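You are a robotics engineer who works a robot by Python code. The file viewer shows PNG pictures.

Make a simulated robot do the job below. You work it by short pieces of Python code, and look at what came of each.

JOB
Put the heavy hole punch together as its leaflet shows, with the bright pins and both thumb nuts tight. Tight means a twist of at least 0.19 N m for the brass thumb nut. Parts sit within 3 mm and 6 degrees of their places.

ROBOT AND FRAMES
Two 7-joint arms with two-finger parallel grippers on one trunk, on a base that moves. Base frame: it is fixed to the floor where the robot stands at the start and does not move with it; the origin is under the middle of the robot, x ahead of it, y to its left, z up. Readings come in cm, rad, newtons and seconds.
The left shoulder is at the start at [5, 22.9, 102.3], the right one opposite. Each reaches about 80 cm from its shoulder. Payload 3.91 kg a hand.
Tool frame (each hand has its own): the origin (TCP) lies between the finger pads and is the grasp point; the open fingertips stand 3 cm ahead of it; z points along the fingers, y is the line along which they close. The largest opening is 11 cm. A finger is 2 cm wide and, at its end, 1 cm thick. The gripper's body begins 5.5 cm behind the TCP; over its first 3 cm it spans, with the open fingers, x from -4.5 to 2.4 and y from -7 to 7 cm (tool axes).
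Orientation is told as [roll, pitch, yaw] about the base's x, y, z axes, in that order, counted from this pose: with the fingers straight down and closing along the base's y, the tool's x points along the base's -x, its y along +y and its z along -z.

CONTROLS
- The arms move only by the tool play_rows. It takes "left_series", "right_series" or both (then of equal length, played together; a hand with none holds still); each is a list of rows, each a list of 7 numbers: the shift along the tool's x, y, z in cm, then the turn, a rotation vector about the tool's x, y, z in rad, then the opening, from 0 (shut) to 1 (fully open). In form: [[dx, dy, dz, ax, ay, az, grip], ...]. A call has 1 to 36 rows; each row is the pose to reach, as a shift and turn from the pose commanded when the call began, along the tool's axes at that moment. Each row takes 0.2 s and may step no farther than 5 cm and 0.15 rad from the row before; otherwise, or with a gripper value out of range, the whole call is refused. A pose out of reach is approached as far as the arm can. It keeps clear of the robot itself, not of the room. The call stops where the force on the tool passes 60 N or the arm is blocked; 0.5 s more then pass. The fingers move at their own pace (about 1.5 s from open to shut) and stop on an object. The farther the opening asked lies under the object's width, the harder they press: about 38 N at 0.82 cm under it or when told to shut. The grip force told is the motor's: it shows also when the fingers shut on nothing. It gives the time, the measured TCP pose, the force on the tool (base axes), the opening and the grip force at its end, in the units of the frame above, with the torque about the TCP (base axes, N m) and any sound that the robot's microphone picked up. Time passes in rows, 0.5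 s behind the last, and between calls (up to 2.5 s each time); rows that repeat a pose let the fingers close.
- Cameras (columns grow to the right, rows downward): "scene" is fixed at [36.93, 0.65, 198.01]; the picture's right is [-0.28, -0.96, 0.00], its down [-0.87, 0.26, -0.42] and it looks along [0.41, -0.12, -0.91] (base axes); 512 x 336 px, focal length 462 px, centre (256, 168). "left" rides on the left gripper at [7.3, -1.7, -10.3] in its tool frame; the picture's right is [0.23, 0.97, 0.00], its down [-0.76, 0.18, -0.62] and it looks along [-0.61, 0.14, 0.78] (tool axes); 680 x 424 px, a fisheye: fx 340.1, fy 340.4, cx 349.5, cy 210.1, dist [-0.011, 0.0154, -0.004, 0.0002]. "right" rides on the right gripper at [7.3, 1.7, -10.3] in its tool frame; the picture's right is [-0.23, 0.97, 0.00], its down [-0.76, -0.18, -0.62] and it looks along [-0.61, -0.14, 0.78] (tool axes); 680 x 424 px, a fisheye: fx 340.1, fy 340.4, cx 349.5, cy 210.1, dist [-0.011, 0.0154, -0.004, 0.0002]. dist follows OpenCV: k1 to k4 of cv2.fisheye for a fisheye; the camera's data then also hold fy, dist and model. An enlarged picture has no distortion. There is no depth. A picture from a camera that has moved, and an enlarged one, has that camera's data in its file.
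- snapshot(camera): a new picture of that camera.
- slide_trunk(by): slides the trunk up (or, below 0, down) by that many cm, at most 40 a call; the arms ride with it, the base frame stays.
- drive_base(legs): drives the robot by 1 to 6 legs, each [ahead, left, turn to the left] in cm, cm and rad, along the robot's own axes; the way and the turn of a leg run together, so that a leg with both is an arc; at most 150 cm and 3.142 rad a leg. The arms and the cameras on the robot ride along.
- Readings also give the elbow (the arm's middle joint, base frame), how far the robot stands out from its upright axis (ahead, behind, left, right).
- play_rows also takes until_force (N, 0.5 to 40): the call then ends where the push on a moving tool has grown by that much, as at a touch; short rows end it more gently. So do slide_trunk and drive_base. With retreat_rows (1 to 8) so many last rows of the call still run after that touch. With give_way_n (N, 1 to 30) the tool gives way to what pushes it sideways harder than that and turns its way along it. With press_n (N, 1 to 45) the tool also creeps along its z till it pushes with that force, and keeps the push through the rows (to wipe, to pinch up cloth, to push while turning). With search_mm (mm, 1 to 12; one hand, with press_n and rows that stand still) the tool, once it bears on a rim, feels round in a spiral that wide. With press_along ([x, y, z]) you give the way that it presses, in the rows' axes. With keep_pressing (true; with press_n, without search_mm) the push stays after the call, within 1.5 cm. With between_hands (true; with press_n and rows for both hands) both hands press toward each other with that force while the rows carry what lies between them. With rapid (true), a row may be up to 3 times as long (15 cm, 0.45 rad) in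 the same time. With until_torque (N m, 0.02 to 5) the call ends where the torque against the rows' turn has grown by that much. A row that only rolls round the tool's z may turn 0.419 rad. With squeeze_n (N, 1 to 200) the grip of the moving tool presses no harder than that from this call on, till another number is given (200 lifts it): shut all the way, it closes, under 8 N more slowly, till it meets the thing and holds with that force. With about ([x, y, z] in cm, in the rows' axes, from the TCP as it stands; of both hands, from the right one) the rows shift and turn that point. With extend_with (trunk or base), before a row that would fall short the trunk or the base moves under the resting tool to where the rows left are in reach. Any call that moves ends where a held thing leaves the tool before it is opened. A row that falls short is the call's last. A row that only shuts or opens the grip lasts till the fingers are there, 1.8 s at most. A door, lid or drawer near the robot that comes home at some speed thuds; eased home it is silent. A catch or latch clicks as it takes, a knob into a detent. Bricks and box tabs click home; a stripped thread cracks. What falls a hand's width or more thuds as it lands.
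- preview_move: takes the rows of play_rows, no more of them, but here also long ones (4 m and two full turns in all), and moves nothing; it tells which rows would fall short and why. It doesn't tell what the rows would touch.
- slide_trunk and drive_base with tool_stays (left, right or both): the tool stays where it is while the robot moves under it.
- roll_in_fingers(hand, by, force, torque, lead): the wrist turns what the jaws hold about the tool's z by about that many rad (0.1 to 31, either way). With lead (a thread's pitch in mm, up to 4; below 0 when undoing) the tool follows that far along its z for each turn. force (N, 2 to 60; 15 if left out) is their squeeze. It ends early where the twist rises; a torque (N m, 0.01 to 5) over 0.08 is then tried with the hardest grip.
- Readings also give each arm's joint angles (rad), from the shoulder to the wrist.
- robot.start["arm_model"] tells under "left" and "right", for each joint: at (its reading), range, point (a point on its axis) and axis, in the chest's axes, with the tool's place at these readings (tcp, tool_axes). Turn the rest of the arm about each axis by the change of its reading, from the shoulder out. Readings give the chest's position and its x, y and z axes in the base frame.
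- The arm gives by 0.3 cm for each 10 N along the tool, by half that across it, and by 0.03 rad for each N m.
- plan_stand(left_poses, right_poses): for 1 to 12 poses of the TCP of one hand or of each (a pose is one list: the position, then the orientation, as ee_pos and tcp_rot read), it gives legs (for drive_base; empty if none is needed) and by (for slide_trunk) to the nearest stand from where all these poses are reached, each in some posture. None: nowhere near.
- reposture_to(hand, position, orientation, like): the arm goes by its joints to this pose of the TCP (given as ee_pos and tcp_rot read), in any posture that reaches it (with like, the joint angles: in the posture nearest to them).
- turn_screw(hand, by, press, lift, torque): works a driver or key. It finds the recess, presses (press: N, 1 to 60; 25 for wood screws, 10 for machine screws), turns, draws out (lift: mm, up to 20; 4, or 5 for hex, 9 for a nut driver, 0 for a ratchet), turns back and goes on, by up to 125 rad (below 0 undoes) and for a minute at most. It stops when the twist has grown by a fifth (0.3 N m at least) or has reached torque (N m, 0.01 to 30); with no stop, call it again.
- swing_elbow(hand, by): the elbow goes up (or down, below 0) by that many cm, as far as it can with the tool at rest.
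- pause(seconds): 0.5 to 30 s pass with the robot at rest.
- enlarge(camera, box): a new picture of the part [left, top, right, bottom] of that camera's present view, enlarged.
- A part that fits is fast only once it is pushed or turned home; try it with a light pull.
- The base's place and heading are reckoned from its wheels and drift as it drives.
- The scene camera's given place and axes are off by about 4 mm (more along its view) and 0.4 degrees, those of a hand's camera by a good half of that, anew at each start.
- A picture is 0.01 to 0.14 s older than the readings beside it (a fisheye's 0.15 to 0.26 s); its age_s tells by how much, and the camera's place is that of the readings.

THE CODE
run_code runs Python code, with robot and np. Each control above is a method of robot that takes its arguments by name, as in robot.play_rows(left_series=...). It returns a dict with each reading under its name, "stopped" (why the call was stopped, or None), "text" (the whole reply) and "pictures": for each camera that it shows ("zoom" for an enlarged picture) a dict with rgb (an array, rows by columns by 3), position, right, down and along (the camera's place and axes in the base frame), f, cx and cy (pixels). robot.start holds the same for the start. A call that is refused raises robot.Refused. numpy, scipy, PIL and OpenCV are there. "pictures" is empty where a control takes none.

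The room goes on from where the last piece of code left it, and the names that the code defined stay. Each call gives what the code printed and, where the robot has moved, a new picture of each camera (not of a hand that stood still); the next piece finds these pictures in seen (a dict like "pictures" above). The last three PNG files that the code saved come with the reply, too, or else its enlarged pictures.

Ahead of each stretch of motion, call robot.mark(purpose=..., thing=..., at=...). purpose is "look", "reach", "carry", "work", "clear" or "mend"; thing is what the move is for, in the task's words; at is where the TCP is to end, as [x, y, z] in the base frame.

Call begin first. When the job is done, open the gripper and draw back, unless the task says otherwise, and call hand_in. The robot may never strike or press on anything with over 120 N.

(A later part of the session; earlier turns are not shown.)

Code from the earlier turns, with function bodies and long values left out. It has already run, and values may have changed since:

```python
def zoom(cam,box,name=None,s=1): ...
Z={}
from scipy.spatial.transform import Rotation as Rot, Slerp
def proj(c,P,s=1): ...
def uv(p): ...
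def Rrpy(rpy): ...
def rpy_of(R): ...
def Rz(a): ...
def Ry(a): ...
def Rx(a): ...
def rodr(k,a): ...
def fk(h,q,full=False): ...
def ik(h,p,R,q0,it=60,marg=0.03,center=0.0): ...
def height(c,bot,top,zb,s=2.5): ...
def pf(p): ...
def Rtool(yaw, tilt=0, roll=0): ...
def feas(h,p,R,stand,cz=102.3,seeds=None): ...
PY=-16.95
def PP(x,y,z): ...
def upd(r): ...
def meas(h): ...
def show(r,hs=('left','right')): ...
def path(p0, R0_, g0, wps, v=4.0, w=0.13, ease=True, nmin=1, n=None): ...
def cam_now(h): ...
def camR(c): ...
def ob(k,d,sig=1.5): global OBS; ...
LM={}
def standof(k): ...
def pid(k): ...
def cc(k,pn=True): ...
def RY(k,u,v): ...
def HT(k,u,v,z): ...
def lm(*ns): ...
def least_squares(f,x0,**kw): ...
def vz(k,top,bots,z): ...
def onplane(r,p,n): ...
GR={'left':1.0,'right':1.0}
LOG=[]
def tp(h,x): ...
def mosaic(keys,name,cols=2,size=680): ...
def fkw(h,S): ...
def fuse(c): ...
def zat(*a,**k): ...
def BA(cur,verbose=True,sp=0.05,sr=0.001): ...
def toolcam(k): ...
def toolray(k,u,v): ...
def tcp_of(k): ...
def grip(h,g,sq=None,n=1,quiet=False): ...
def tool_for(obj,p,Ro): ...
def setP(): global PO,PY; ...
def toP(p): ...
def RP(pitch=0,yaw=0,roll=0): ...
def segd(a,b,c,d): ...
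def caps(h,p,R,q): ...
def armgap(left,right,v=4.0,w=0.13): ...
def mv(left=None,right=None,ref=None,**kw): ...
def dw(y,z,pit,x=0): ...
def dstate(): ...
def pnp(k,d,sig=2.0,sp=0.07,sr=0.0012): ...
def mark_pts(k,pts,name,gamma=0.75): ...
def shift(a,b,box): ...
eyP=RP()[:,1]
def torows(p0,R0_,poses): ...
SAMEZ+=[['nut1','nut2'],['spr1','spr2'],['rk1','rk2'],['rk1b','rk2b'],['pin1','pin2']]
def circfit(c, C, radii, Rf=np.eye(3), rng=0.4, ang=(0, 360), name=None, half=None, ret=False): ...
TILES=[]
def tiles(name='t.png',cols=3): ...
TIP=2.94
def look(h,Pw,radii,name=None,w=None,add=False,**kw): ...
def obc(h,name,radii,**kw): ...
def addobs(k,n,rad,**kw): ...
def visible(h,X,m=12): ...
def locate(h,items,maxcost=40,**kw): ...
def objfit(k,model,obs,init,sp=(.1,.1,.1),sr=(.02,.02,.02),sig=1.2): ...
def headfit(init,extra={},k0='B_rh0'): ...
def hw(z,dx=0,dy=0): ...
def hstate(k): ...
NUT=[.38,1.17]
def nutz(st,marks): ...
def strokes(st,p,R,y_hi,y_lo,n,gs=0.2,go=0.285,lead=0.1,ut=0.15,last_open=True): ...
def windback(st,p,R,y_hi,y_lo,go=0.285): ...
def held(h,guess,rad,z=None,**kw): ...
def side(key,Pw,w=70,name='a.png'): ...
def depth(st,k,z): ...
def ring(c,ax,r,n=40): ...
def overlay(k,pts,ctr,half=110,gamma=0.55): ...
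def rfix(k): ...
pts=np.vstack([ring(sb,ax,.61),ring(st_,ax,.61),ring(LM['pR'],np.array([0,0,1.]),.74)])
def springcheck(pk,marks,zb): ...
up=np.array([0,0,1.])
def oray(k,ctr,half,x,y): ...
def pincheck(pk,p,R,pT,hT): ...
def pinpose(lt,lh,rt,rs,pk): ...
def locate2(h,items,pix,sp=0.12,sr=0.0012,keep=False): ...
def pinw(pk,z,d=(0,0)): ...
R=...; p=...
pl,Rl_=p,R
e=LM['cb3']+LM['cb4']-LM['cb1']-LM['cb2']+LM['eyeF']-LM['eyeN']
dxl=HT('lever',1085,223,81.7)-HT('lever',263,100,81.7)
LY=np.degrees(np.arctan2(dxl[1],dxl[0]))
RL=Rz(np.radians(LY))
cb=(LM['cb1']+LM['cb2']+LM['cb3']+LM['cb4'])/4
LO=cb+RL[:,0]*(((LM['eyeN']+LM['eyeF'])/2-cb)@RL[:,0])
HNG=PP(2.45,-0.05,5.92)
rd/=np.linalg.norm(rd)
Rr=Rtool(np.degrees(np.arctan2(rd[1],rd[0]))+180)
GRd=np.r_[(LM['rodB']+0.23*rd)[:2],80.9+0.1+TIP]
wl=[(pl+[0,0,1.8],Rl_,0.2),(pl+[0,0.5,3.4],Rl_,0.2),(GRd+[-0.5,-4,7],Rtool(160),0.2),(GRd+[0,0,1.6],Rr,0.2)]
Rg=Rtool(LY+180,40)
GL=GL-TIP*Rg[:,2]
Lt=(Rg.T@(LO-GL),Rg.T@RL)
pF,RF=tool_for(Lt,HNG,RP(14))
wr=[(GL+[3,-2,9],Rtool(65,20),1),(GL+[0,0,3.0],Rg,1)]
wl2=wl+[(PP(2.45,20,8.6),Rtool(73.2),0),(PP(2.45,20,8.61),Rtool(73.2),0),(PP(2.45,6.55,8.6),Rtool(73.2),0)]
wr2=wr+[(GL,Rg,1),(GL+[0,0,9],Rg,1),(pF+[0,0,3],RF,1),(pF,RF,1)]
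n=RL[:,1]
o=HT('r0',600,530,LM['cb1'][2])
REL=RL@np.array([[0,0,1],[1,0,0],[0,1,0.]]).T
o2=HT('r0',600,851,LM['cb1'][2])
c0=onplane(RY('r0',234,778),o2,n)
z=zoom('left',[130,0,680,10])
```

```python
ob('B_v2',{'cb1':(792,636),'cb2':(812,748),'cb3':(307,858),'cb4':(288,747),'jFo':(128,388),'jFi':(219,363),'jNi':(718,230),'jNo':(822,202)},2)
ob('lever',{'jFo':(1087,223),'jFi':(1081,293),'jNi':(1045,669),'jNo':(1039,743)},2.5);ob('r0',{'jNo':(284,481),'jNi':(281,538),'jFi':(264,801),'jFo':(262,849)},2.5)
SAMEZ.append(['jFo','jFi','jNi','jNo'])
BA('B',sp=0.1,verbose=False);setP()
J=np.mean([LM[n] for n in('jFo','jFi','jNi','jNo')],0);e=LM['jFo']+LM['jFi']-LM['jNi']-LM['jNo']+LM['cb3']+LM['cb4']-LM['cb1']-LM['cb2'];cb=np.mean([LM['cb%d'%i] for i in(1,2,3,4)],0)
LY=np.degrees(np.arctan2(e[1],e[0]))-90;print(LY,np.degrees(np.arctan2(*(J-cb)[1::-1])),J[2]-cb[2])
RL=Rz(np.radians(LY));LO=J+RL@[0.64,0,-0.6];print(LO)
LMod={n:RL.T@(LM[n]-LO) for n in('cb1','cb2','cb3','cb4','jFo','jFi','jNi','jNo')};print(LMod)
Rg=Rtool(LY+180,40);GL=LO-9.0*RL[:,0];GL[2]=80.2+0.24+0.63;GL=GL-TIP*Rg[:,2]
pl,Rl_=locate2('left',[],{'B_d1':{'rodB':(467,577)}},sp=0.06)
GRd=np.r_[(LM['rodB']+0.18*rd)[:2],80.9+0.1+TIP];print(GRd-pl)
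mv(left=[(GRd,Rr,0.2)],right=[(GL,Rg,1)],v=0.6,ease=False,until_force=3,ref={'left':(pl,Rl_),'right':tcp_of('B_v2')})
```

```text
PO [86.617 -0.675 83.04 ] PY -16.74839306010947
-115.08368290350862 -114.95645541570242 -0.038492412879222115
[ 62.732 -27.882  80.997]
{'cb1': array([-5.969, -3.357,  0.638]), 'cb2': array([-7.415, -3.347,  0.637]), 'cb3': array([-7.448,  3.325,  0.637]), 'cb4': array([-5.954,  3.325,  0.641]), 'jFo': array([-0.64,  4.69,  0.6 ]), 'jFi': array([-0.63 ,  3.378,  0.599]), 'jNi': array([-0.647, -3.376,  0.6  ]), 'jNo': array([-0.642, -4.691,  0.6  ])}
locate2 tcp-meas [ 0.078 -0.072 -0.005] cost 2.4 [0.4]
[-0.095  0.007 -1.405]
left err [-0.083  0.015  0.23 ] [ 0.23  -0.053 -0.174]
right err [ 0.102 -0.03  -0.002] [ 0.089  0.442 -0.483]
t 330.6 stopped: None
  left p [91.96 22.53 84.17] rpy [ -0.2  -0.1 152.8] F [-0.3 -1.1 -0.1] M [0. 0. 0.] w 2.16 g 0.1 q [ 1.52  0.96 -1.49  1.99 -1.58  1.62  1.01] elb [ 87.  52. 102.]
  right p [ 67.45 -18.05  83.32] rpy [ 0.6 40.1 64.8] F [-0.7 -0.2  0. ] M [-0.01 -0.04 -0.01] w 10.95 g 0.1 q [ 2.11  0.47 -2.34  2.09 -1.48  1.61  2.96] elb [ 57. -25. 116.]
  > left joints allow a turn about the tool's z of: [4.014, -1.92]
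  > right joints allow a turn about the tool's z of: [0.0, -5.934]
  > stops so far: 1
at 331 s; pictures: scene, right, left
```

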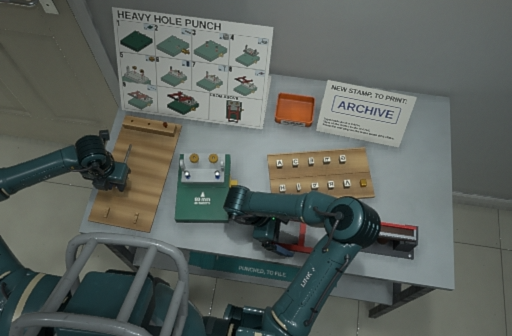

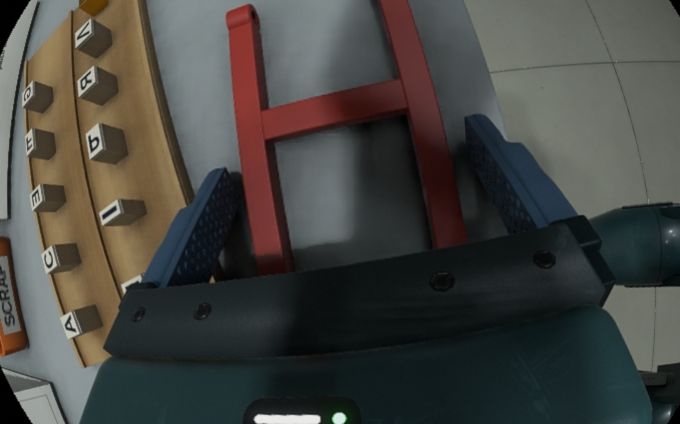

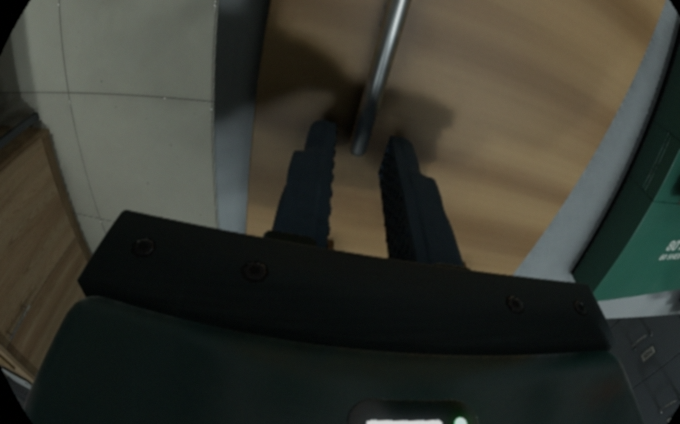

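```python
p,R=meas('left')
mv(left=[(p-[0,0,0.3],R,0.2)],v=0.1,ease=False,until_force=2,ref={'left':(p,R)})
r=upd(robot.play_rows(left_series=[[0,0,0,0,0,0,0]]*2,right_series=[[0,0,0,0,0,0,0]]*2,squeeze_n=200));GR['left']=GR['right']=0;show(r)
def zbox(h,box,key):
    z=zoom(h,box);Z[key]=dict(z,s=1,cam=h,tcp=meas(h));fuse(Z[key]);return Z[key]
zat('right',LO-3.3*RL[:,0],260,'B_v3');mark_pts('B_v3',[LM[n] for n in LMod],'a.png')
zat('left',LM['rodB']+0.7*rd,70,'B_d4');zbox('left',[60,0,680,6],'B_d5');print(proj(cc('B_d5'),LM['rodA']));mosaic(['B_d4','B_d5'],'b.png',2,680)
```

```text
left err [ 0.03 -0.09 -0.13] [0. 0. 0.]
t 331.6 stopped: None
  left p [91.99 22.44 83.74] rpy [ -0.2  -0.1 152.8] F [ 0.9 -1.   0.3] M [ 0.03 -0.01  0.01] w 2.16 g 0.1 q [ 1.52  0.96 -1.49  2.   -1.59  1.62  1.01] elb [ 87.  52. 101.]
  > left joints allow a turn about the tool's z of: [4.014, -1.92]
  > stops so far: 1
t 332.8 stopped: None
  left p [91.99 22.44 83.75] rpy [ -0.2  -0.1 152.8] F [ 0.3 -0.6  0. ] M [0.02 0.   0.01] w 0.66 g 38.1 q [ 1.52  0.96 -1.49  2.   -1.59  1.62  1.01] elb [ 87.  52. 101.]
  right p [ 67.46 -18.03  83.32] rpy [ 0.5 40.  64.8] F [0.7 0.7 0. ] M [0.01 0.   0.01] w 9.42 g 38.2 q [ 2.11  0.47 -2.34  2.09 -1.48  1.61  2.96] elb [ 57. -25. 116.]
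  > left joints allow a turn about the tool's z of: [4.014, -1.92]
  > right joints allow a turn about the tool's z of: [0.0, -5.934]
  > stops so far: 1
[[371.178  14.44 ]]
at 333 s; pictures: scene, right, left, a.png, b.png
```

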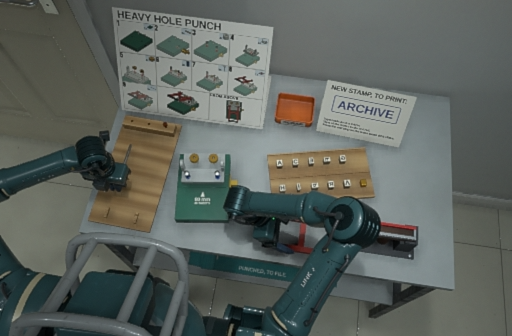

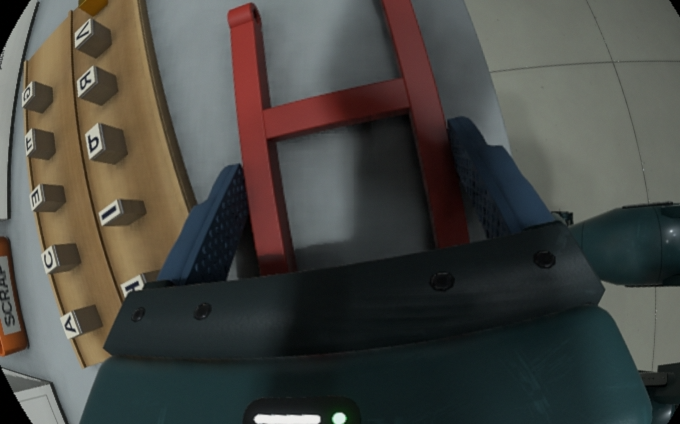

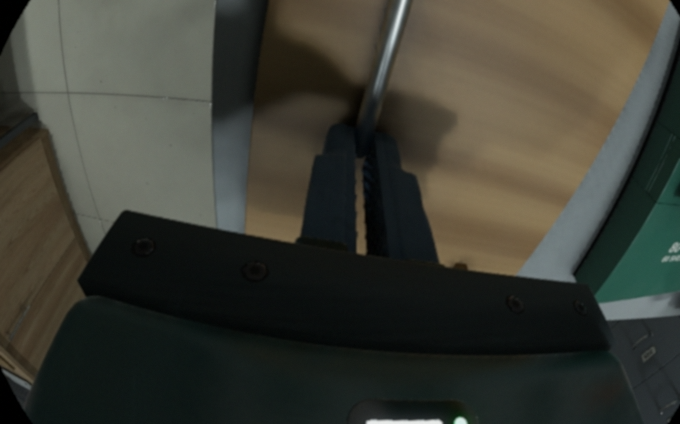

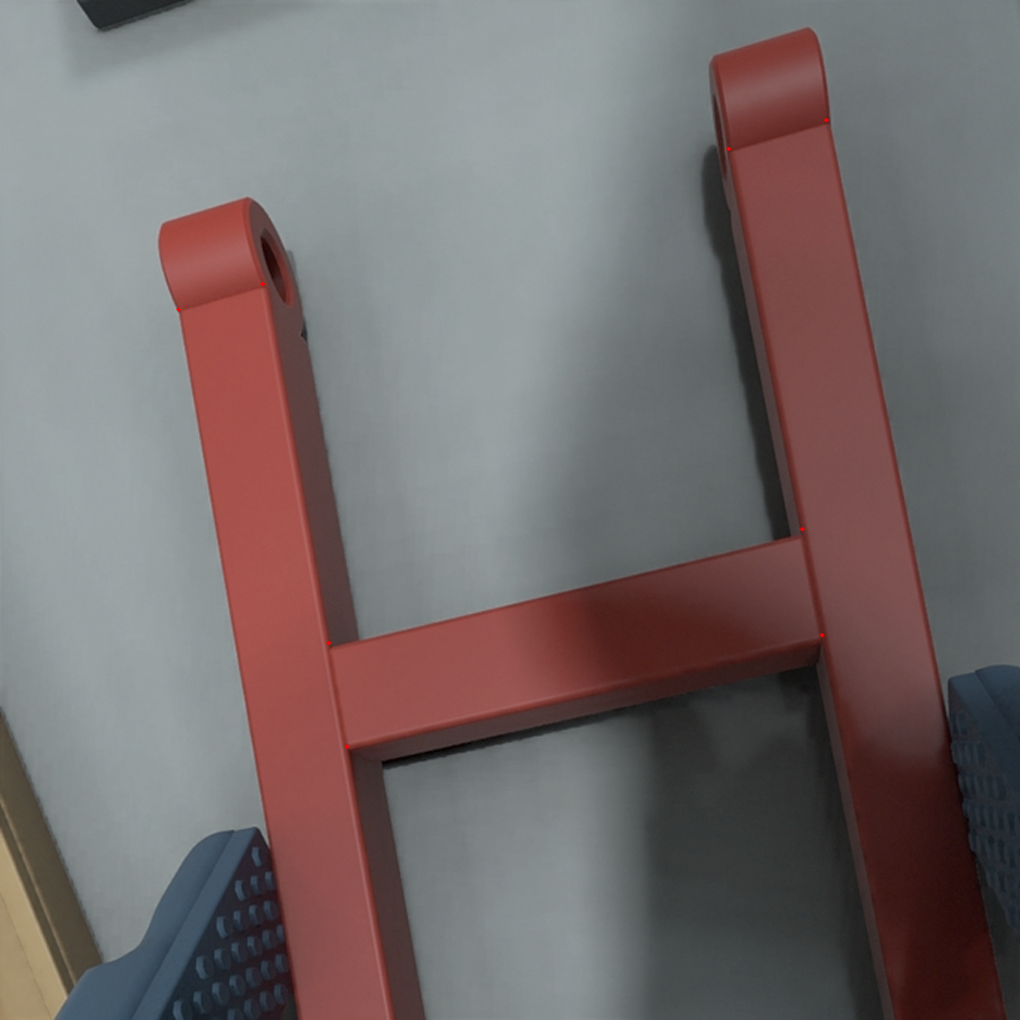

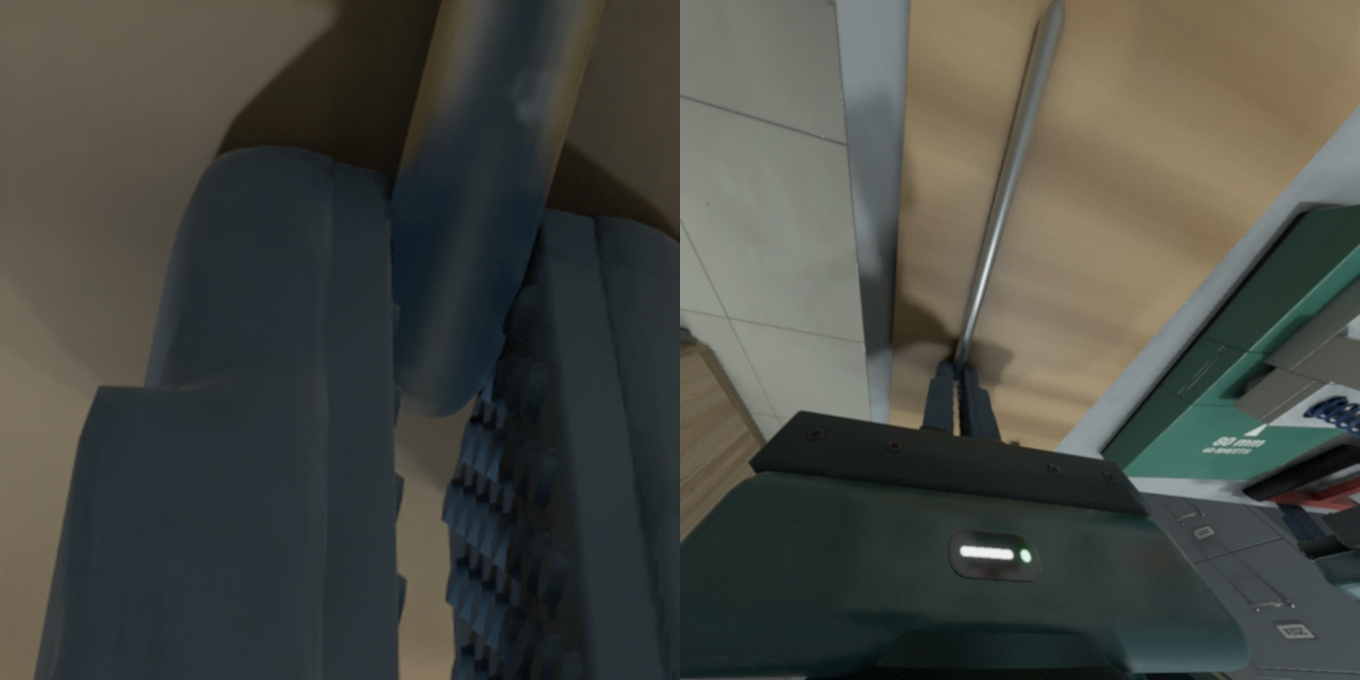

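```python
p,R=tcp_of('B_v3');Lt0=(R.T@(LO-p),R.T@RL)
Lt=objfit('B_v3',LMod,{'cb1':(803,537),'cb2':(823,641),'cb3':(349,751),'cb4':(329,647),'jFo':(180,310),'jFi':(264,285),'jNi':(731,151),'jNo':(829,123)},Lt0,sp=(.2,.2,.1),sr=(.01,.005,.02),sig=2)
zbox('left',[130,0,680,10],'B_d6')
rB=onplane(toolray('B_d4',440,385),np.array([0,0,2.6]),up);rA=onplane(toolray('B_d5',377,8),np.array([0,0,2.6]),up);print(rB,rA,np.linalg.norm(rA-rB))
def lw(d=(0,0,0),ang=17): return tool_for(Lt,HNG+RP()@np.array(d,float),RP(ang))+(0,)
RX=Rtool(PY+90)
def rw(y,d=(0,0)): return (HNG+RP()@np.array([d[0],y,d[1]])-RX@rA,RX,0)
pl,Rl_=meas('left');pr,Rr_=meas('right')
wl=[(pl+[0,0,2.5],Rl_,0),(pl+[0.3,0,7],Rtool(140),0),rw(8.0)]
wr=[(pr+[0,0,3],Rr_,0),(pr+[1,2,10],Rtool(80,37),0),(lw((0,0,5))[0]+[-2,-4,0.5],Rtool(150,25),0),lw((0,0,2.3))]
armgap(wl,wr)
if 'every row' in mv(left=wl,right=wr,pre=True):
    robot.mark(purpose="carry",thing="lever and hinge rod",at=lw()[0].tolist())
    mv(left=wl,right=wr,v=2.2,w=0.1,hold=3,ref={'left':(pl,Rl_),'right':(pr,Rr_)})
    zat('right',HNG+[0,0,0],330,'B_v4');mark_pts('B_v4',[LM[n] for n in('nutL','nutR','HfR','HfL','sF','sFl','tri','eyeRi','eyeLi','HcR')],'a.png')
    zbox('left',[130,0,680,10],'B_d7');mosaic(['B_d6','B_d7'],'b.png',2,680)
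```

```text
objfit [-0.025  0.027 -0.069] [-0.179  0.276  0.155] cost 4.7
[-0.051  0.117  2.6  ] [13.496 -0.028  2.6  ] 13.5482786228626
gap [22. 23. 23. 23. 24. 23. 22. 20. 19. 18. 17. 15. 13. 12. 11.] q {'left': array([ 1.63,  0.81, -1.38,  1.78, -1.48,  1.79, -0.43]), 'right': array([ 2.19,  0.37, -1.78,  2.02, -1.43,  1.31,  1.46])}
15 rows: every row is in reach
left err [0.016 0.028 0.118] [-0.071 -0.039  0.603]
right err [-0.201  0.036 -0.291] [-0.35   0.056  0.313]
t 337.8 stopped: None
  left p [95.13 19.19 91.68] rpy [-0.1  0.1 73.9] F [-0.3  0.1 -0.2] M [ 0.05 -0.01  0.  ] w 0.66 g 38.2 q [ 1.62  0.82 -1.38  1.78 -1.49  1.78 -0.43] elb [ 89.  48. 104.]
  right p [79.46  1.42 96.39] rpy [  0.8  22.7 163.8] F [ 0.7  0.  -2.3] M [-0.02  0.    0.02] w 9.42 g 38.1 q [ 2.17  0.37 -1.77  2.03 -1.45  1.32  1.47] elb [ 57. -22. 119.]
  > left joints allow a turn about the tool's z of: [2.443, -3.491]
  > right joints allow a turn about the tool's z of: [1.571, -4.363]
  > stops so far: 1
at 338 s; pictures: scene, right, left, a.png, b.png
```

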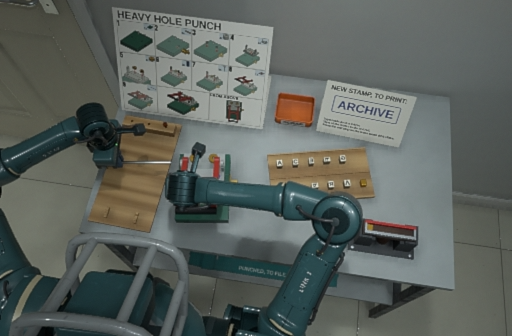

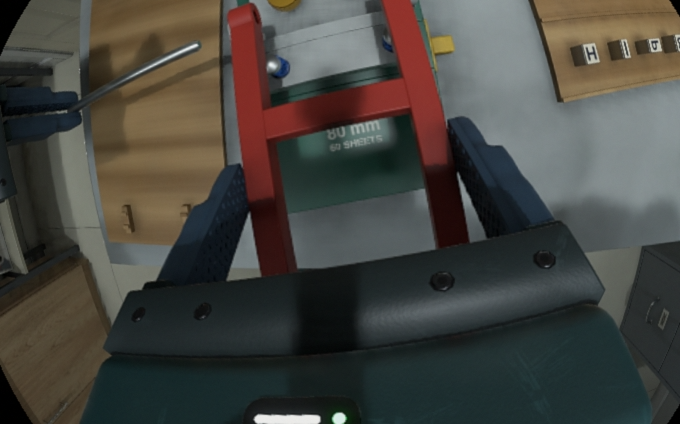

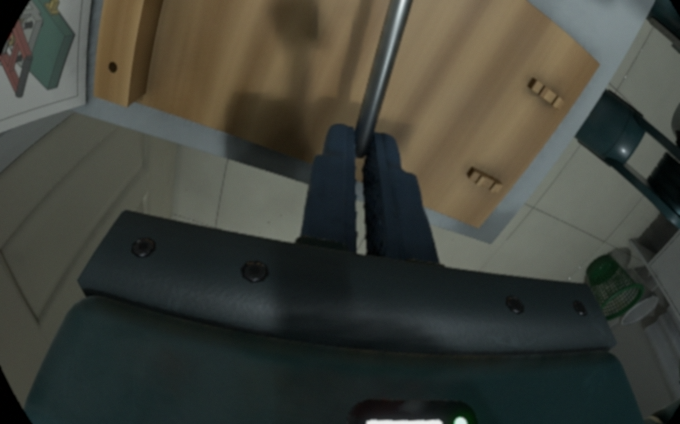

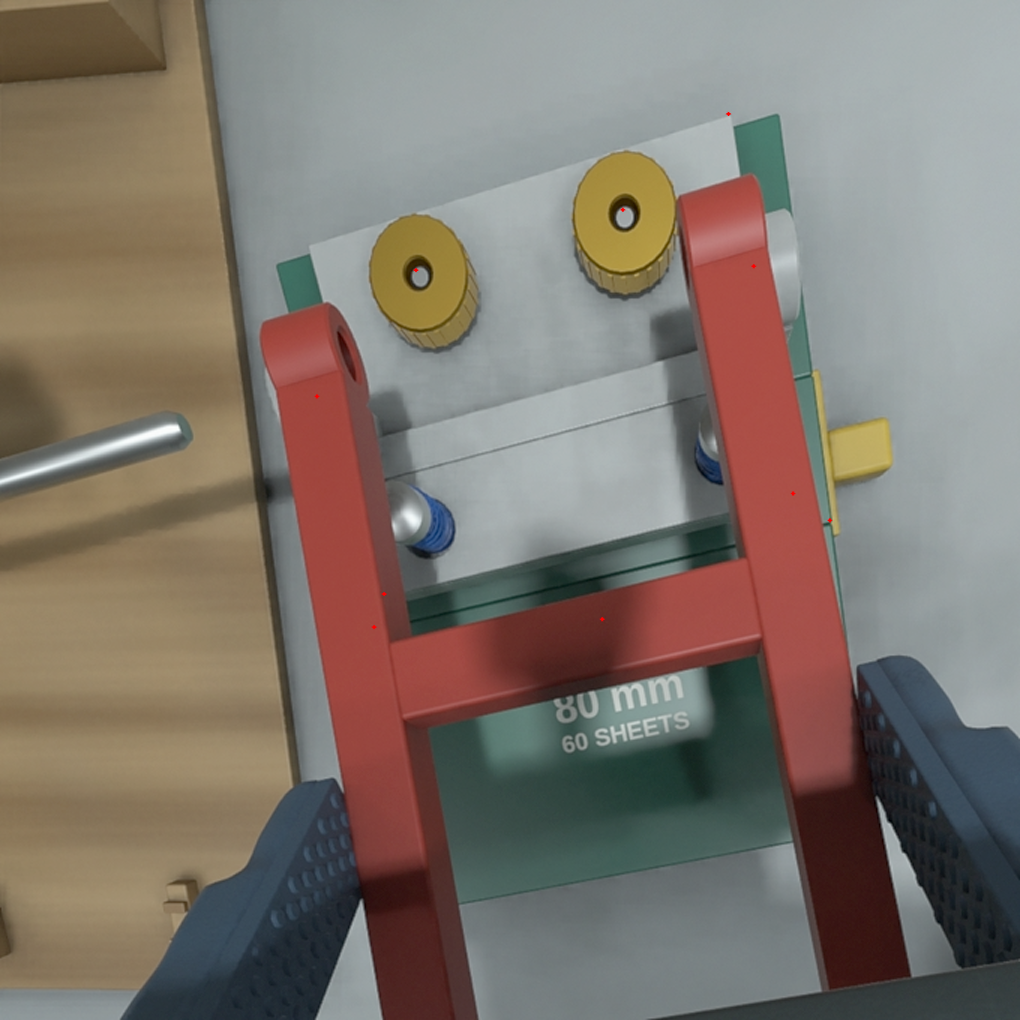

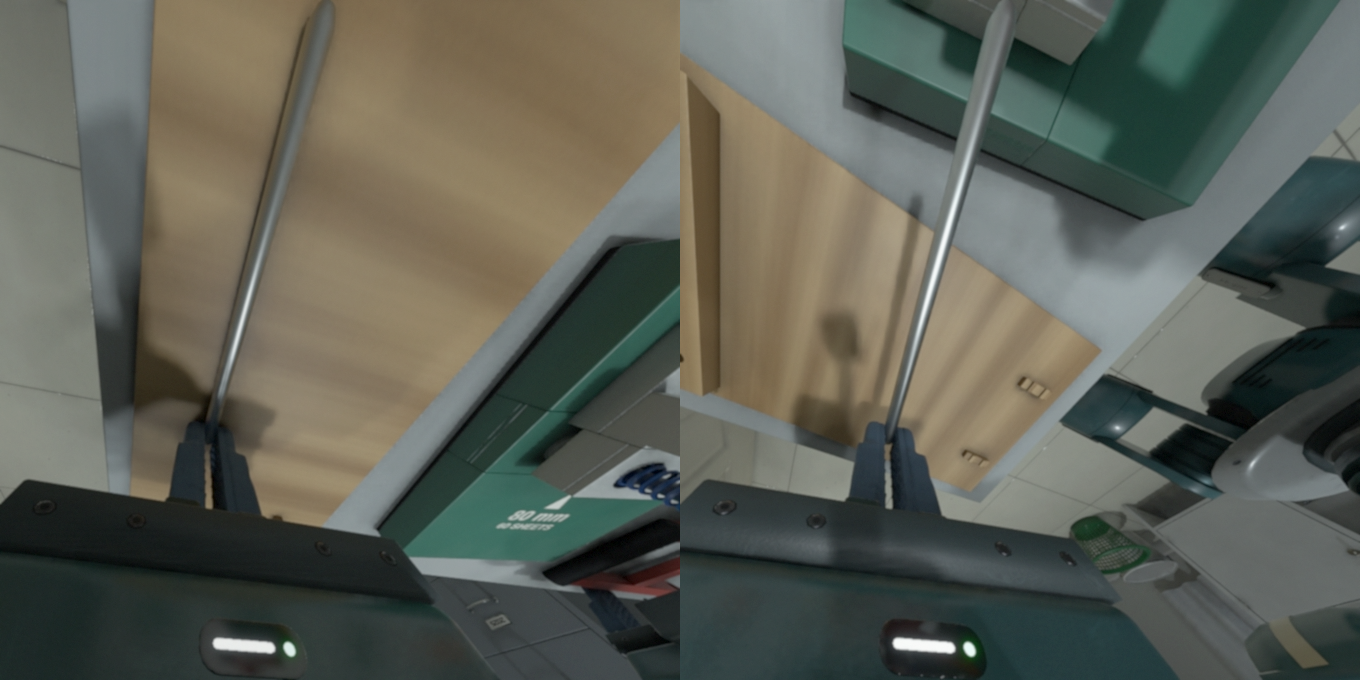

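```python
pR_,RR_=locate2('right',[('nutL',NUT),('nutR',NUT)],{'B_v4':{'HcR':(731,116),'HcL':(310,245),'bBR':(779,114),'bBL':(276,264),'sF':(832,522),'sB':(812,375)}},keep=True)
print(pR_, lw((0,0,2.3))[0], np.degrees(Rot.from_matrix(RR_@lw((0,0,2.3))[1].T).as_rotvec()))
obs={'jFo':(277,388),'jFi':(343,369),'jNi':(696,267),'jNo':(768,246),'cb1':(749,558),'cb2':(763,636),'cb3':(405,720),'cb4':(391,641)}
Lt2=objfit('B_v4',LMod,obs,Lt)
for L in (Lt,Lt2):
    o=pR_+RR_@L[0];Rl=RR_@L[1]
    print('hinge',toP(o)-toP(HNG),'eyes',toP(o+Rl@[0,4.7,0])-toP(HNG),toP(o+Rl@[0,-4.7,0])-toP(HNG),np.degrees(Rot.from_matrix(RP().T@Rl).as_rotvec()))
pts=[pR_+RR_@(Lt2[0]+Lt2[1]@v) for v in LMod.values()]+[LM[n] for n in ['nutL','nutR','HcR','HcL','bBR','bBL','sF','sB']]
mark_pts('B_v4',pts,'a.png'); tiles()
```

```text
Traceback (most recent call last):
  File "code117", line 1, in <module>
    pR_,RR_=locate2('right',[('nutL',NUT),('nutR',NUT)],{'B_v4':{'HcR':(731,116),'HcL':(310,245),'bBR':(779,114),'bBL':(276,264),'sF':(832,522),'sB':(812,375)}},keep=True)
            ~~~~~~~^^^^^^^^^^^^^^^^^^^^^^^^^^^^^^^^^^^^^^^^^^^^^^^^^^^^^^^^^^^^^^^^^^^^^^^^^^^^^^^^^^^^^^^^^^^^^^^^^^^^^^^^^^^^^^^^^^^^^^^^^^^^^^^^^^^^^^^^^^^^^^^^^^^^^^^^
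  File "code98", line 5, in locate2
    c=Z[k];v=np.array([(q[0]/c['s']-c['cx'])/c['f'],(q[1]/c['s']-c['cy'])/c['f'],1]);D.append((LM[n],v/np.linalg.norm(v)))
                                                                                               ~~^^^
KeyError: 'HcL'
at 338 s; pictures: none, as the robot has not moved
```

```python
pR_,RR_=locate2('right',[('nutL',NUT),('nutR',NUT)],{'B_v4':{'HcR':(731,116),'bBR':(779,114),'bBL':(276,264),'sF':(832,522),'sB':(812,375)}},keep=True)
print(pR_, lw((0,0,2.3))[0], np.degrees(Rot.from_matrix(RR_@lw((0,0,2.3))[1].T).as_rotvec()))
obs={'jFo':(277,388),'jFi':(343,369),'jNi':(696,267),'jNo':(768,246),'cb1':(749,558),'cb2':(763,636),'cb3':(405,720),'cb4':(391,641)}
Lt2=objfit('B_v4',LMod,obs,Lt)
for L in (Lt,Lt2):
    o=pR_+RR_@L[0];Rl=RR_@L[1]
    print('hinge',toP(o)-toP(HNG),'eyes',toP(o+Rl@[0,4.7,0])-toP(HNG),toP(o+Rl@[0,-4.7,0])-toP(HNG),np.degrees(Rot.from_matrix(RP().T@Rl).as_rotvec()))
pts=[pR_+RR_@(Lt2[0]+Lt2[1]@v) for v in LMod.values()]+[LM[n] for n in ['nutL','nutR','HcR','bBR','bBL','sF','sB']]
mark_pts('B_v4',pts,'a.png'); tiles()
```

```text
locate2 tcp-meas [ 0.039  0.029 -0.016] cost 3.1 [0.8 0.5 0.3 0.9 0.7 0.2 0.7]
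[79.499  1.449 96.374] [79.661  1.384 96.681] [-0.272  0.105  0.288]
objfit [-0.009  0.037  0.02 ] [-0.13   0.124 -0.054] cost 6.2
hinge [-0.176  0.037  1.989] eyes [-0.2    4.737  1.965] [-0.152 -4.663  2.013] [-0.331 17.022  0.243]
hinge [-0.177  0.     1.967] eyes [-0.2    4.7    1.932] [-0.153 -4.7    2.003] [-0.471 16.898  0.223]
at 338 s; pictures: a.png, t.png
```

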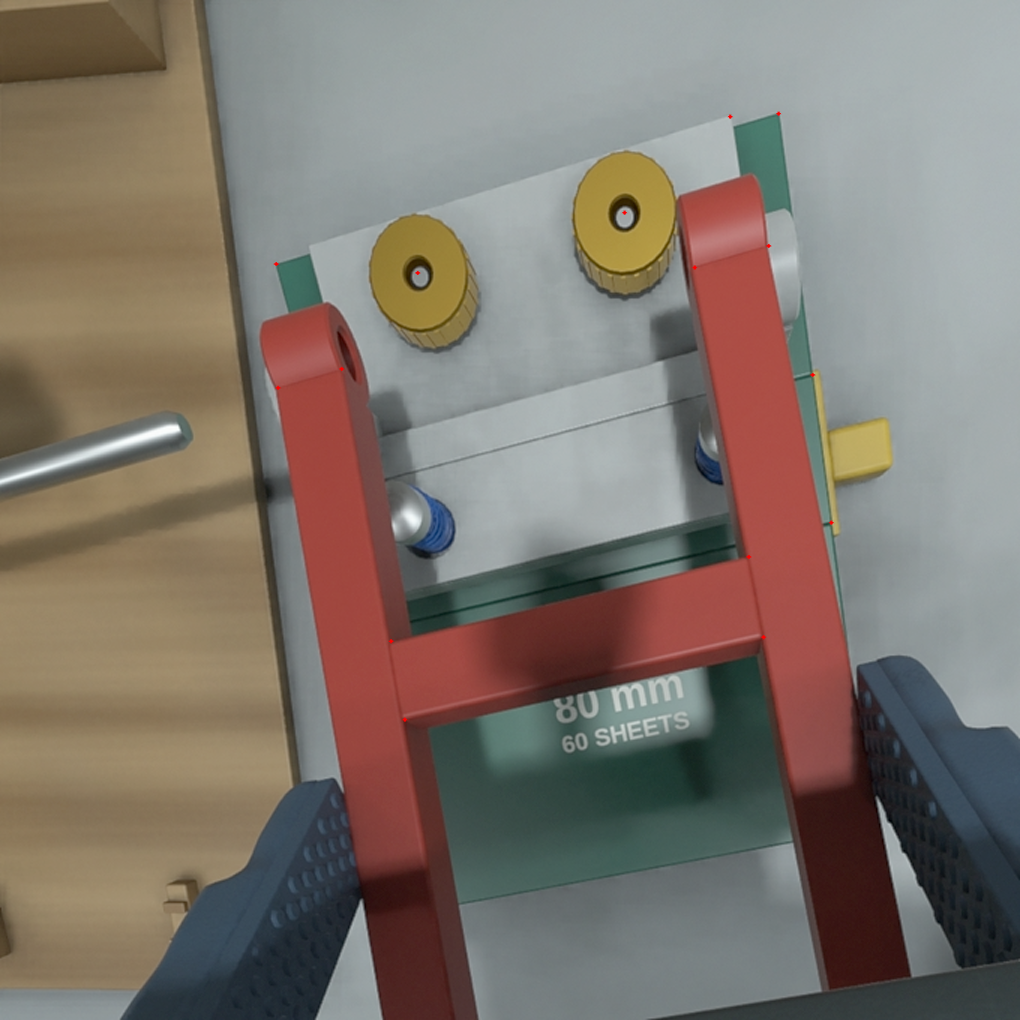

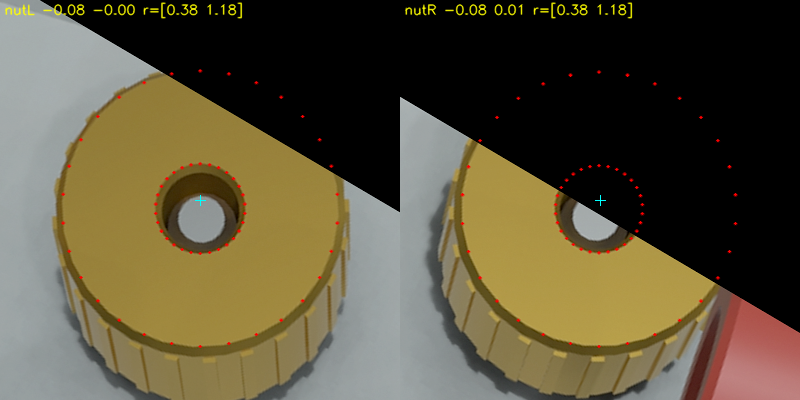

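```python
Lt=((Lt[0]+Lt2[0])/2,Rot.from_matrix([Lt[1],Lt2[1]]).mean().as_matrix())
robot.mark(purpose='carry',thing='lever',at=[float(v) for v in lw()[0]])
r=mv(right=[lw((0,0,1.5)),lw((0,0,0.05))],ref={'right':(pR_,RR_)},v=1.5,hold=3,until_force=3)
print(r['text'][:900])
```

```text
right err [-0.04   0.036  0.207] [ 0.055 -0.188  0.248]
t 339.3 stopped: None
  right p [79.63  1.43 94.66] rpy [  0.2  22.8 163.5] F [-0.6 -0.2 -0.9] M [0.01 0.05 0.01] w 9.42 g 38.0 q [ 2.16  0.37 -1.81  2.04 -1.48  1.28  1.49] elb [ 58. -22. 119.]
  > right joints allow a turn about the tool's z of: [2.269, -4.363]
  > stops so far: 1
time_s: 339.3
left_ee_pos: [95.14, 19.2, 91.69]
left_tcp_rot: [-0.001, 0.001, 1.289]
left_ft_force: [0.0, -1.2, -0.8]
left_mean force: [-0.01, -0.07, -0.6]
left_wrist_torque: [0.0, 0.0, 0.02]
left_width: 0.66
left_gripper_force: 38.0
left_joint angles: [1.627, 0.819, -1.381, 1.78, -1.485, 1.787, -0.426]
left_elbow: [88.84, 48.05, 103.97]
right_ee_pos: [79.63, 1.43, 94.66]
right_tcp_rot: [0.004, 0.398, 2.854]
right_ft_force: [-0.6, -0.2, -0.9]
right_mean force: [0.48, 0.04, -1.35]
right_wrist_torque: [0.01, 0.05, 0.01]
right_width: 9.42
right_gripper_force: 38.0
right_joint angles: [2.161, 0.367, -1.808, 2.042, -1.484, 1.281, 1.492]
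right_elbow: [57.55, -21.92, 118.58]
right joints allow a turn about the tool's z of: [2.269, -4.363]
trunk travel left (down, up): [-24.4, 25.9]
robot x, y, heading: [44.9, 20.46, -0.45]
stands out: [51.6, 29.5, 50.8, 38.1]
chest position: [44.9, 20.31, 102.2
at 339 s; pictures: scene, right
```

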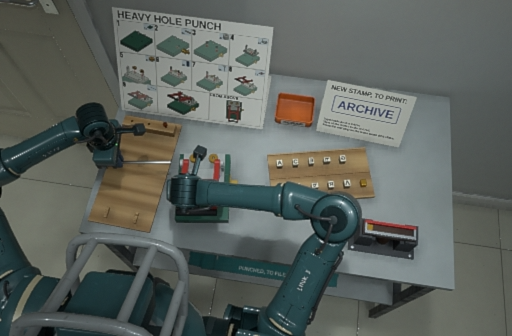

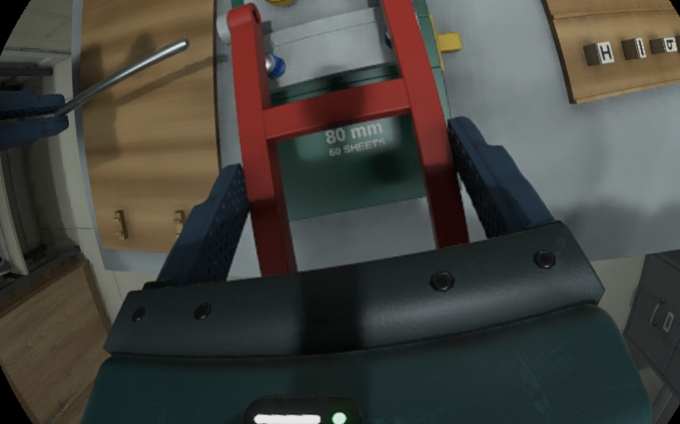

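```python
print({k:Z['B_v4'][k] for k in ('f','cx','cy')})
zbox('right',[160,0,480,160],'B_v5');print(Z['B_v5']['rgb'].shape);Z['B_v5']['s']=1.5
p_,R_=meas('right')
pts=[p_+R_@(Lt[0]+Lt[1]@v) for v in LMod.values()]+[LM[n] for n in ['nutL','nutR','HcR','bBR','bBL','sF','sB']]
mark_pts('B_v5',pts,'a.png')
```

```text
{'f': 544.0, 'cx': 405.4, 'cy': 596.3}
(680, 680, 3)
at 339 s; pictures: a.png
```

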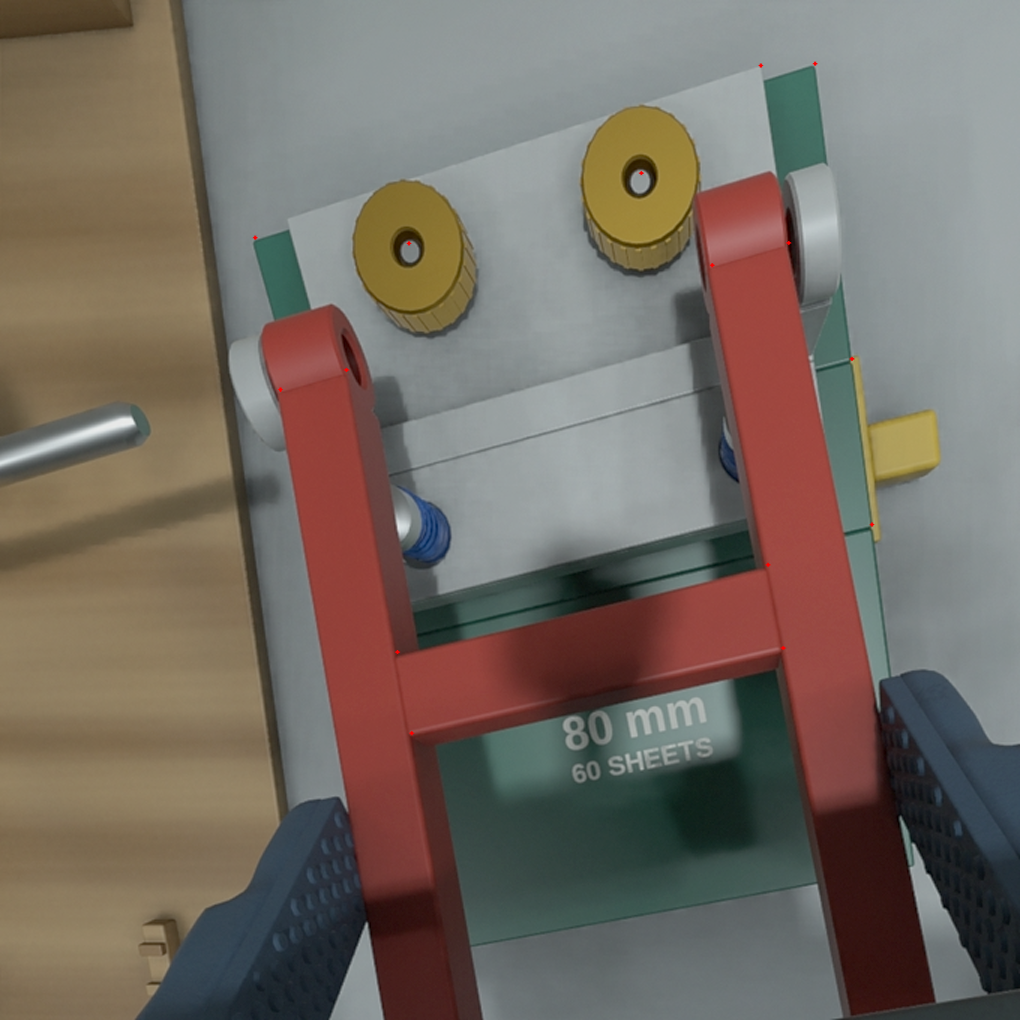

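```python
pnp('B_v5',{'HcR':(761,68),'bBR':(814,66),'bBL':(255,239),'sF':(872,526),'sB':(852,360),'nutL':(408,246),'nutR':(640,176)},sig=1.2,sp=0.12)
pR_,RR_=tcp_of('B_v5');print(pR_-meas('right')[0])
obs={'jFo':(279,390),'jFi':(346,371),'jNi':(712,266),'jNo':(787,244),'cb1':(768,566),'cb2':(782,649),'cb3':(412,735),'cb4':(397,653)}
Lt2=objfit('B_v5',LMod,obs,Lt)
for L in (Lt,Lt2):
    o=pR_+RR_@L[0];Rl=RR_@L[1]
    print('hinge',toP(o)-toP(HNG),'eyes',toP(o+Rl@[0,4.7,0])-toP(HNG),toP(o+Rl@[0,-4.7,0])-toP(HNG),np.degrees(Rot.from_matrix(RP().T@Rl).as_rotvec()))
zbox('right',[200,0,280,60],'B_eL');zbox('right',[340,0,450,10],'B_eR');zbox('right',[150,10,230,90],'B_rt')
mosaic(['B_eL','B_eR','B_rt'],'a.png',cols=2)
```

```text
pnp B_v5 [ 0.013 -0.041 -0.007] [-0.8 -0.2  0.5 -0.2 -0.1  0.6 -0.5  0.2 -0.5  0.8  0.5 -0.4  0.8 -0.6]
[-0.005  0.008  0.023]
objfit [0.035 0.014 0.027] [0.109 0.26  0.055] cost 2.5
hinge [-0.045  0.09   0.299] eyes [-0.069  4.79   0.309] [-0.022 -4.61   0.288] [ 0.086 16.891  0.302]
hinge [-0.003  0.076  0.287] eyes [-0.026  4.776  0.308] [ 0.02  -4.624  0.267] [ 0.208 16.631  0.312]
at 339 s; pictures: a.png
```

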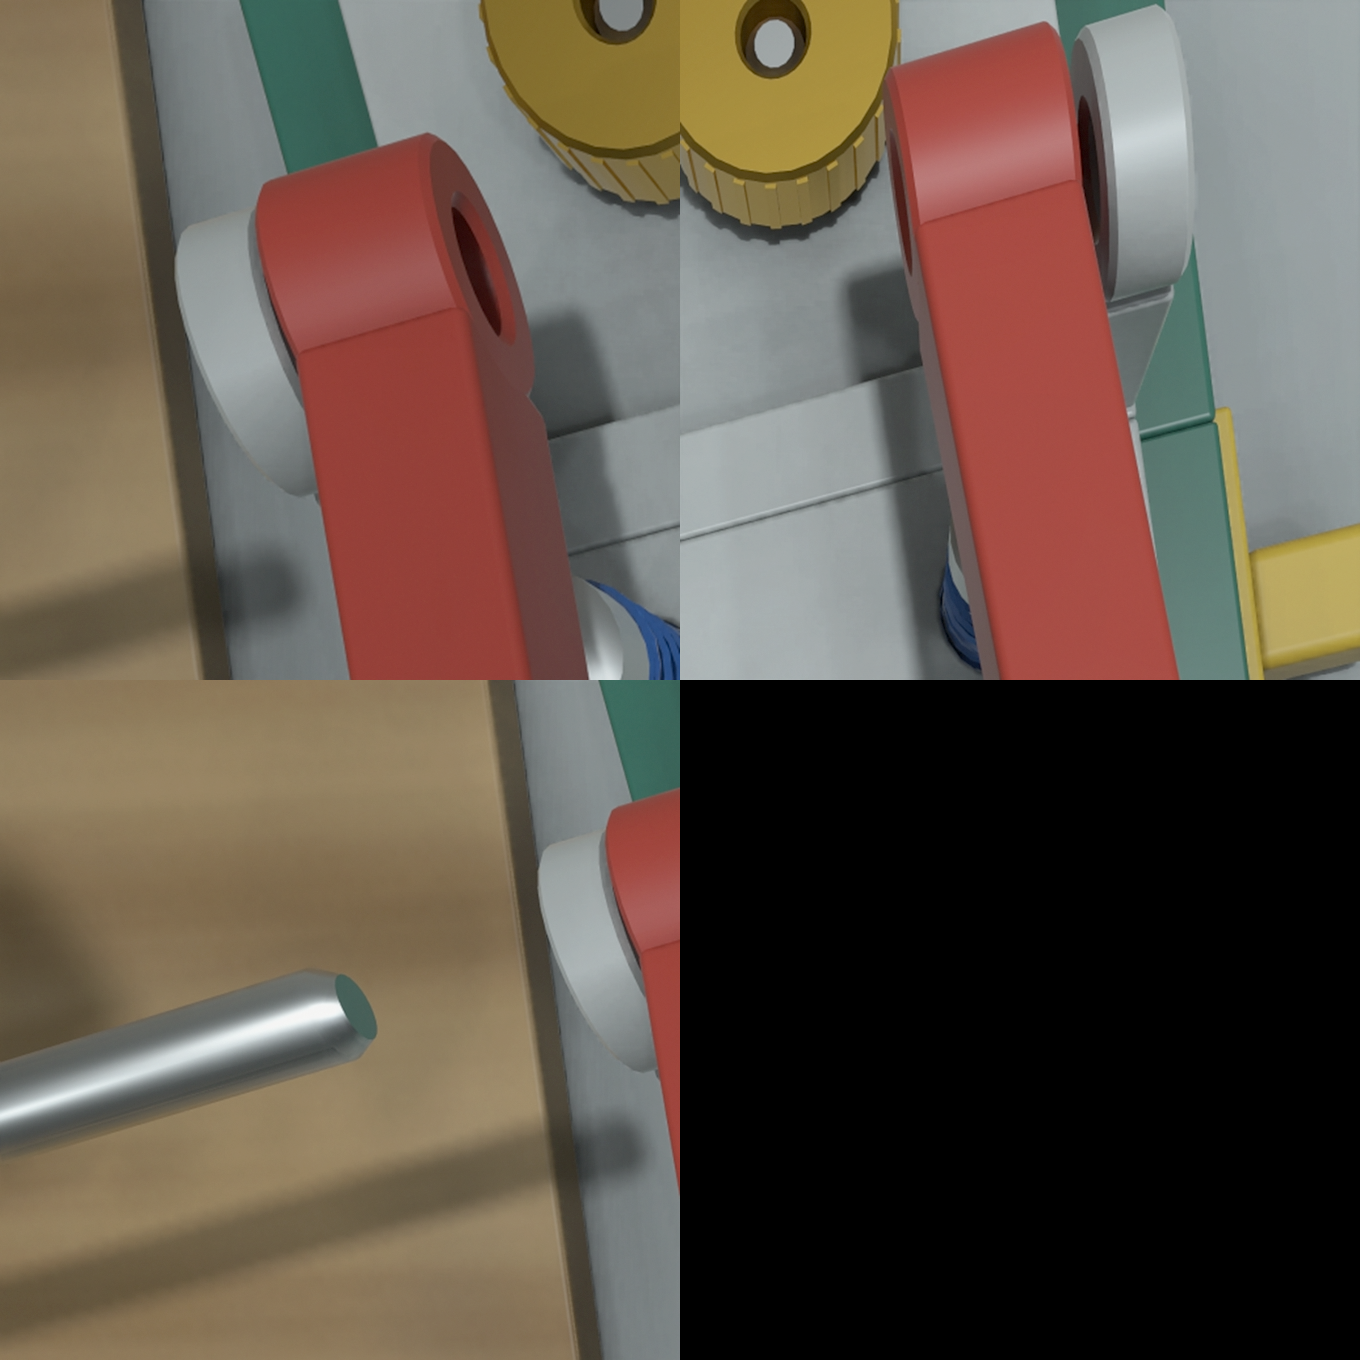

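```python
for L in LOG[-4:]: print(L.get('time_s'),L.get('right_mean force'),L['right_ft_force'],L['right_wrist_torque'],L['right_ee_pos'],L.get('chest position'))
o=pR_+RR_@Lt2[0];Rl=RR_@Lt2[1];ax=Rl[:,1]
TILES.clear()
overlay('B_eL',np.vstack([ring(o+ax*3.36,ax,0.52),ring(o+ax*3.4,ax,0.85)]),o+ax*4,half=240)
overlay('B_eL',np.vstack([ring(HNG+eyP*5.5,eyP,0.9),ring(HNG+eyP*4.85,eyP,0.52)]),HNG+eyP*5,half=240)
overlay('B_eR',np.vstack([ring(o-ax*3.36,ax,0.52),ring(o-ax*4.65,ax,0.85)]),o-ax*4.5,half=200)
overlay('B_eR',np.vstack([ring(HNG-eyP*5.5,eyP,0.9),ring(HNG-eyP*4.85,eyP,0.52),ring(HNG-eyP*4.9,eyP,0.9)]),HNG-eyP*4.5,half=200)
pl,Rl_=meas('left');tip=pl+Rl_@rA;print('tip by reading',toP(tip)-toP(HNG))
overlay('B_rt',np.vstack([ring(tip,eyP,0.27)]),tip,half=150)
overlay('B_rt',np.vstack([ring(HNG+eyP*7.9,eyP,0.27)]+[HNG+eyP*y for y in np.arange(6,12,0.2)]),tip,half=150)
tiles(cols=3)
```

```text
330.6 None [-0.7, -0.2, 0.0] [-0.01, -0.04, -0.01] [67.45, -18.05, 83.32] [44.83, 20.3, 102.31]
331.6 None [0.1, -0.2, -0.4] [-0.05, -0.03, 0.0] [67.45, -18.02, 83.31] [44.84, 20.29, 102.3]
337.8 [0.04, 0.45, -1.34] [0.7, 0.0, -2.3] [-0.02, 0.0, 0.02] [79.46, 1.42, 96.39] [44.77, 20.33, 102.45]
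339.3 [0.48, 0.04, -1.35] [-0.6, -0.2, -0.9] [0.01, 0.05, 0.01] [79.63, 1.43, 94.66] [44.9, 20.31, 102.27]
tip by reading [0.158 8.042 0.141]
at 339 s; pictures: t.png
```

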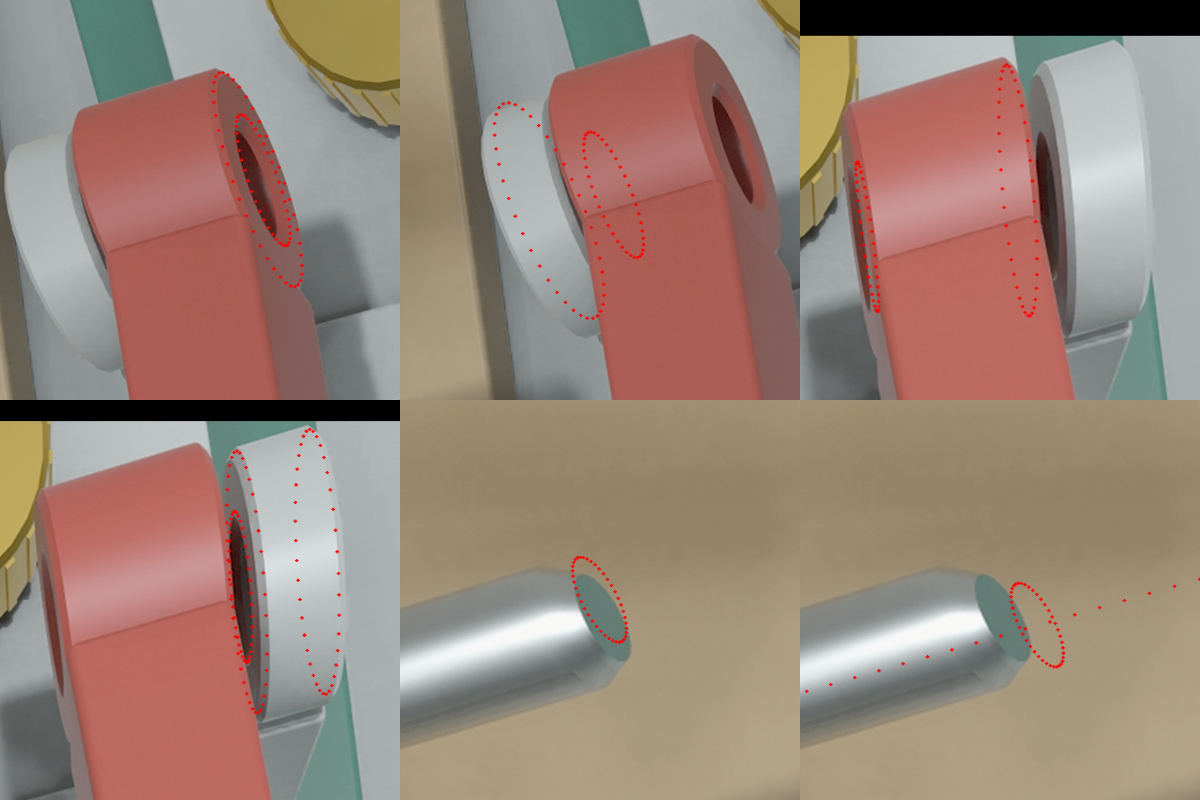

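```python
zat('scene',HNG+eyP*7,60,'0_r1','a.png',2)
print(Z['0_r1']['rgb'].shape,Z['0_r1']['f'])
mark_pts('0_r1',np.vstack([ring(tip,eyP,0.27,12),ring(HNG+eyP*5.5,eyP,0.95,24),ring(HNG+eyP*4.8,eyP,0.95,24),[LM['nutL'],LM['bBL']]]),'b.png')
zbox('left',[100,0,600,10],'B_d8');Z['B_d8']['s']=1.5;print(Z['B_d8']['rgb'].shape)
mark_pts('B_d8',np.vstack([ring(tip,eyP,0.27,12),ring(HNG+eyP*5.5,eyP,0.52,24),[LM['nutL'],LM['bBL'],LM['bFL']]]),'c.png')
```

```text
(336, 512, 3) 3936.3
(680, 680, 3)
at 339 s; pictures: a.png, b.png, c.png
```

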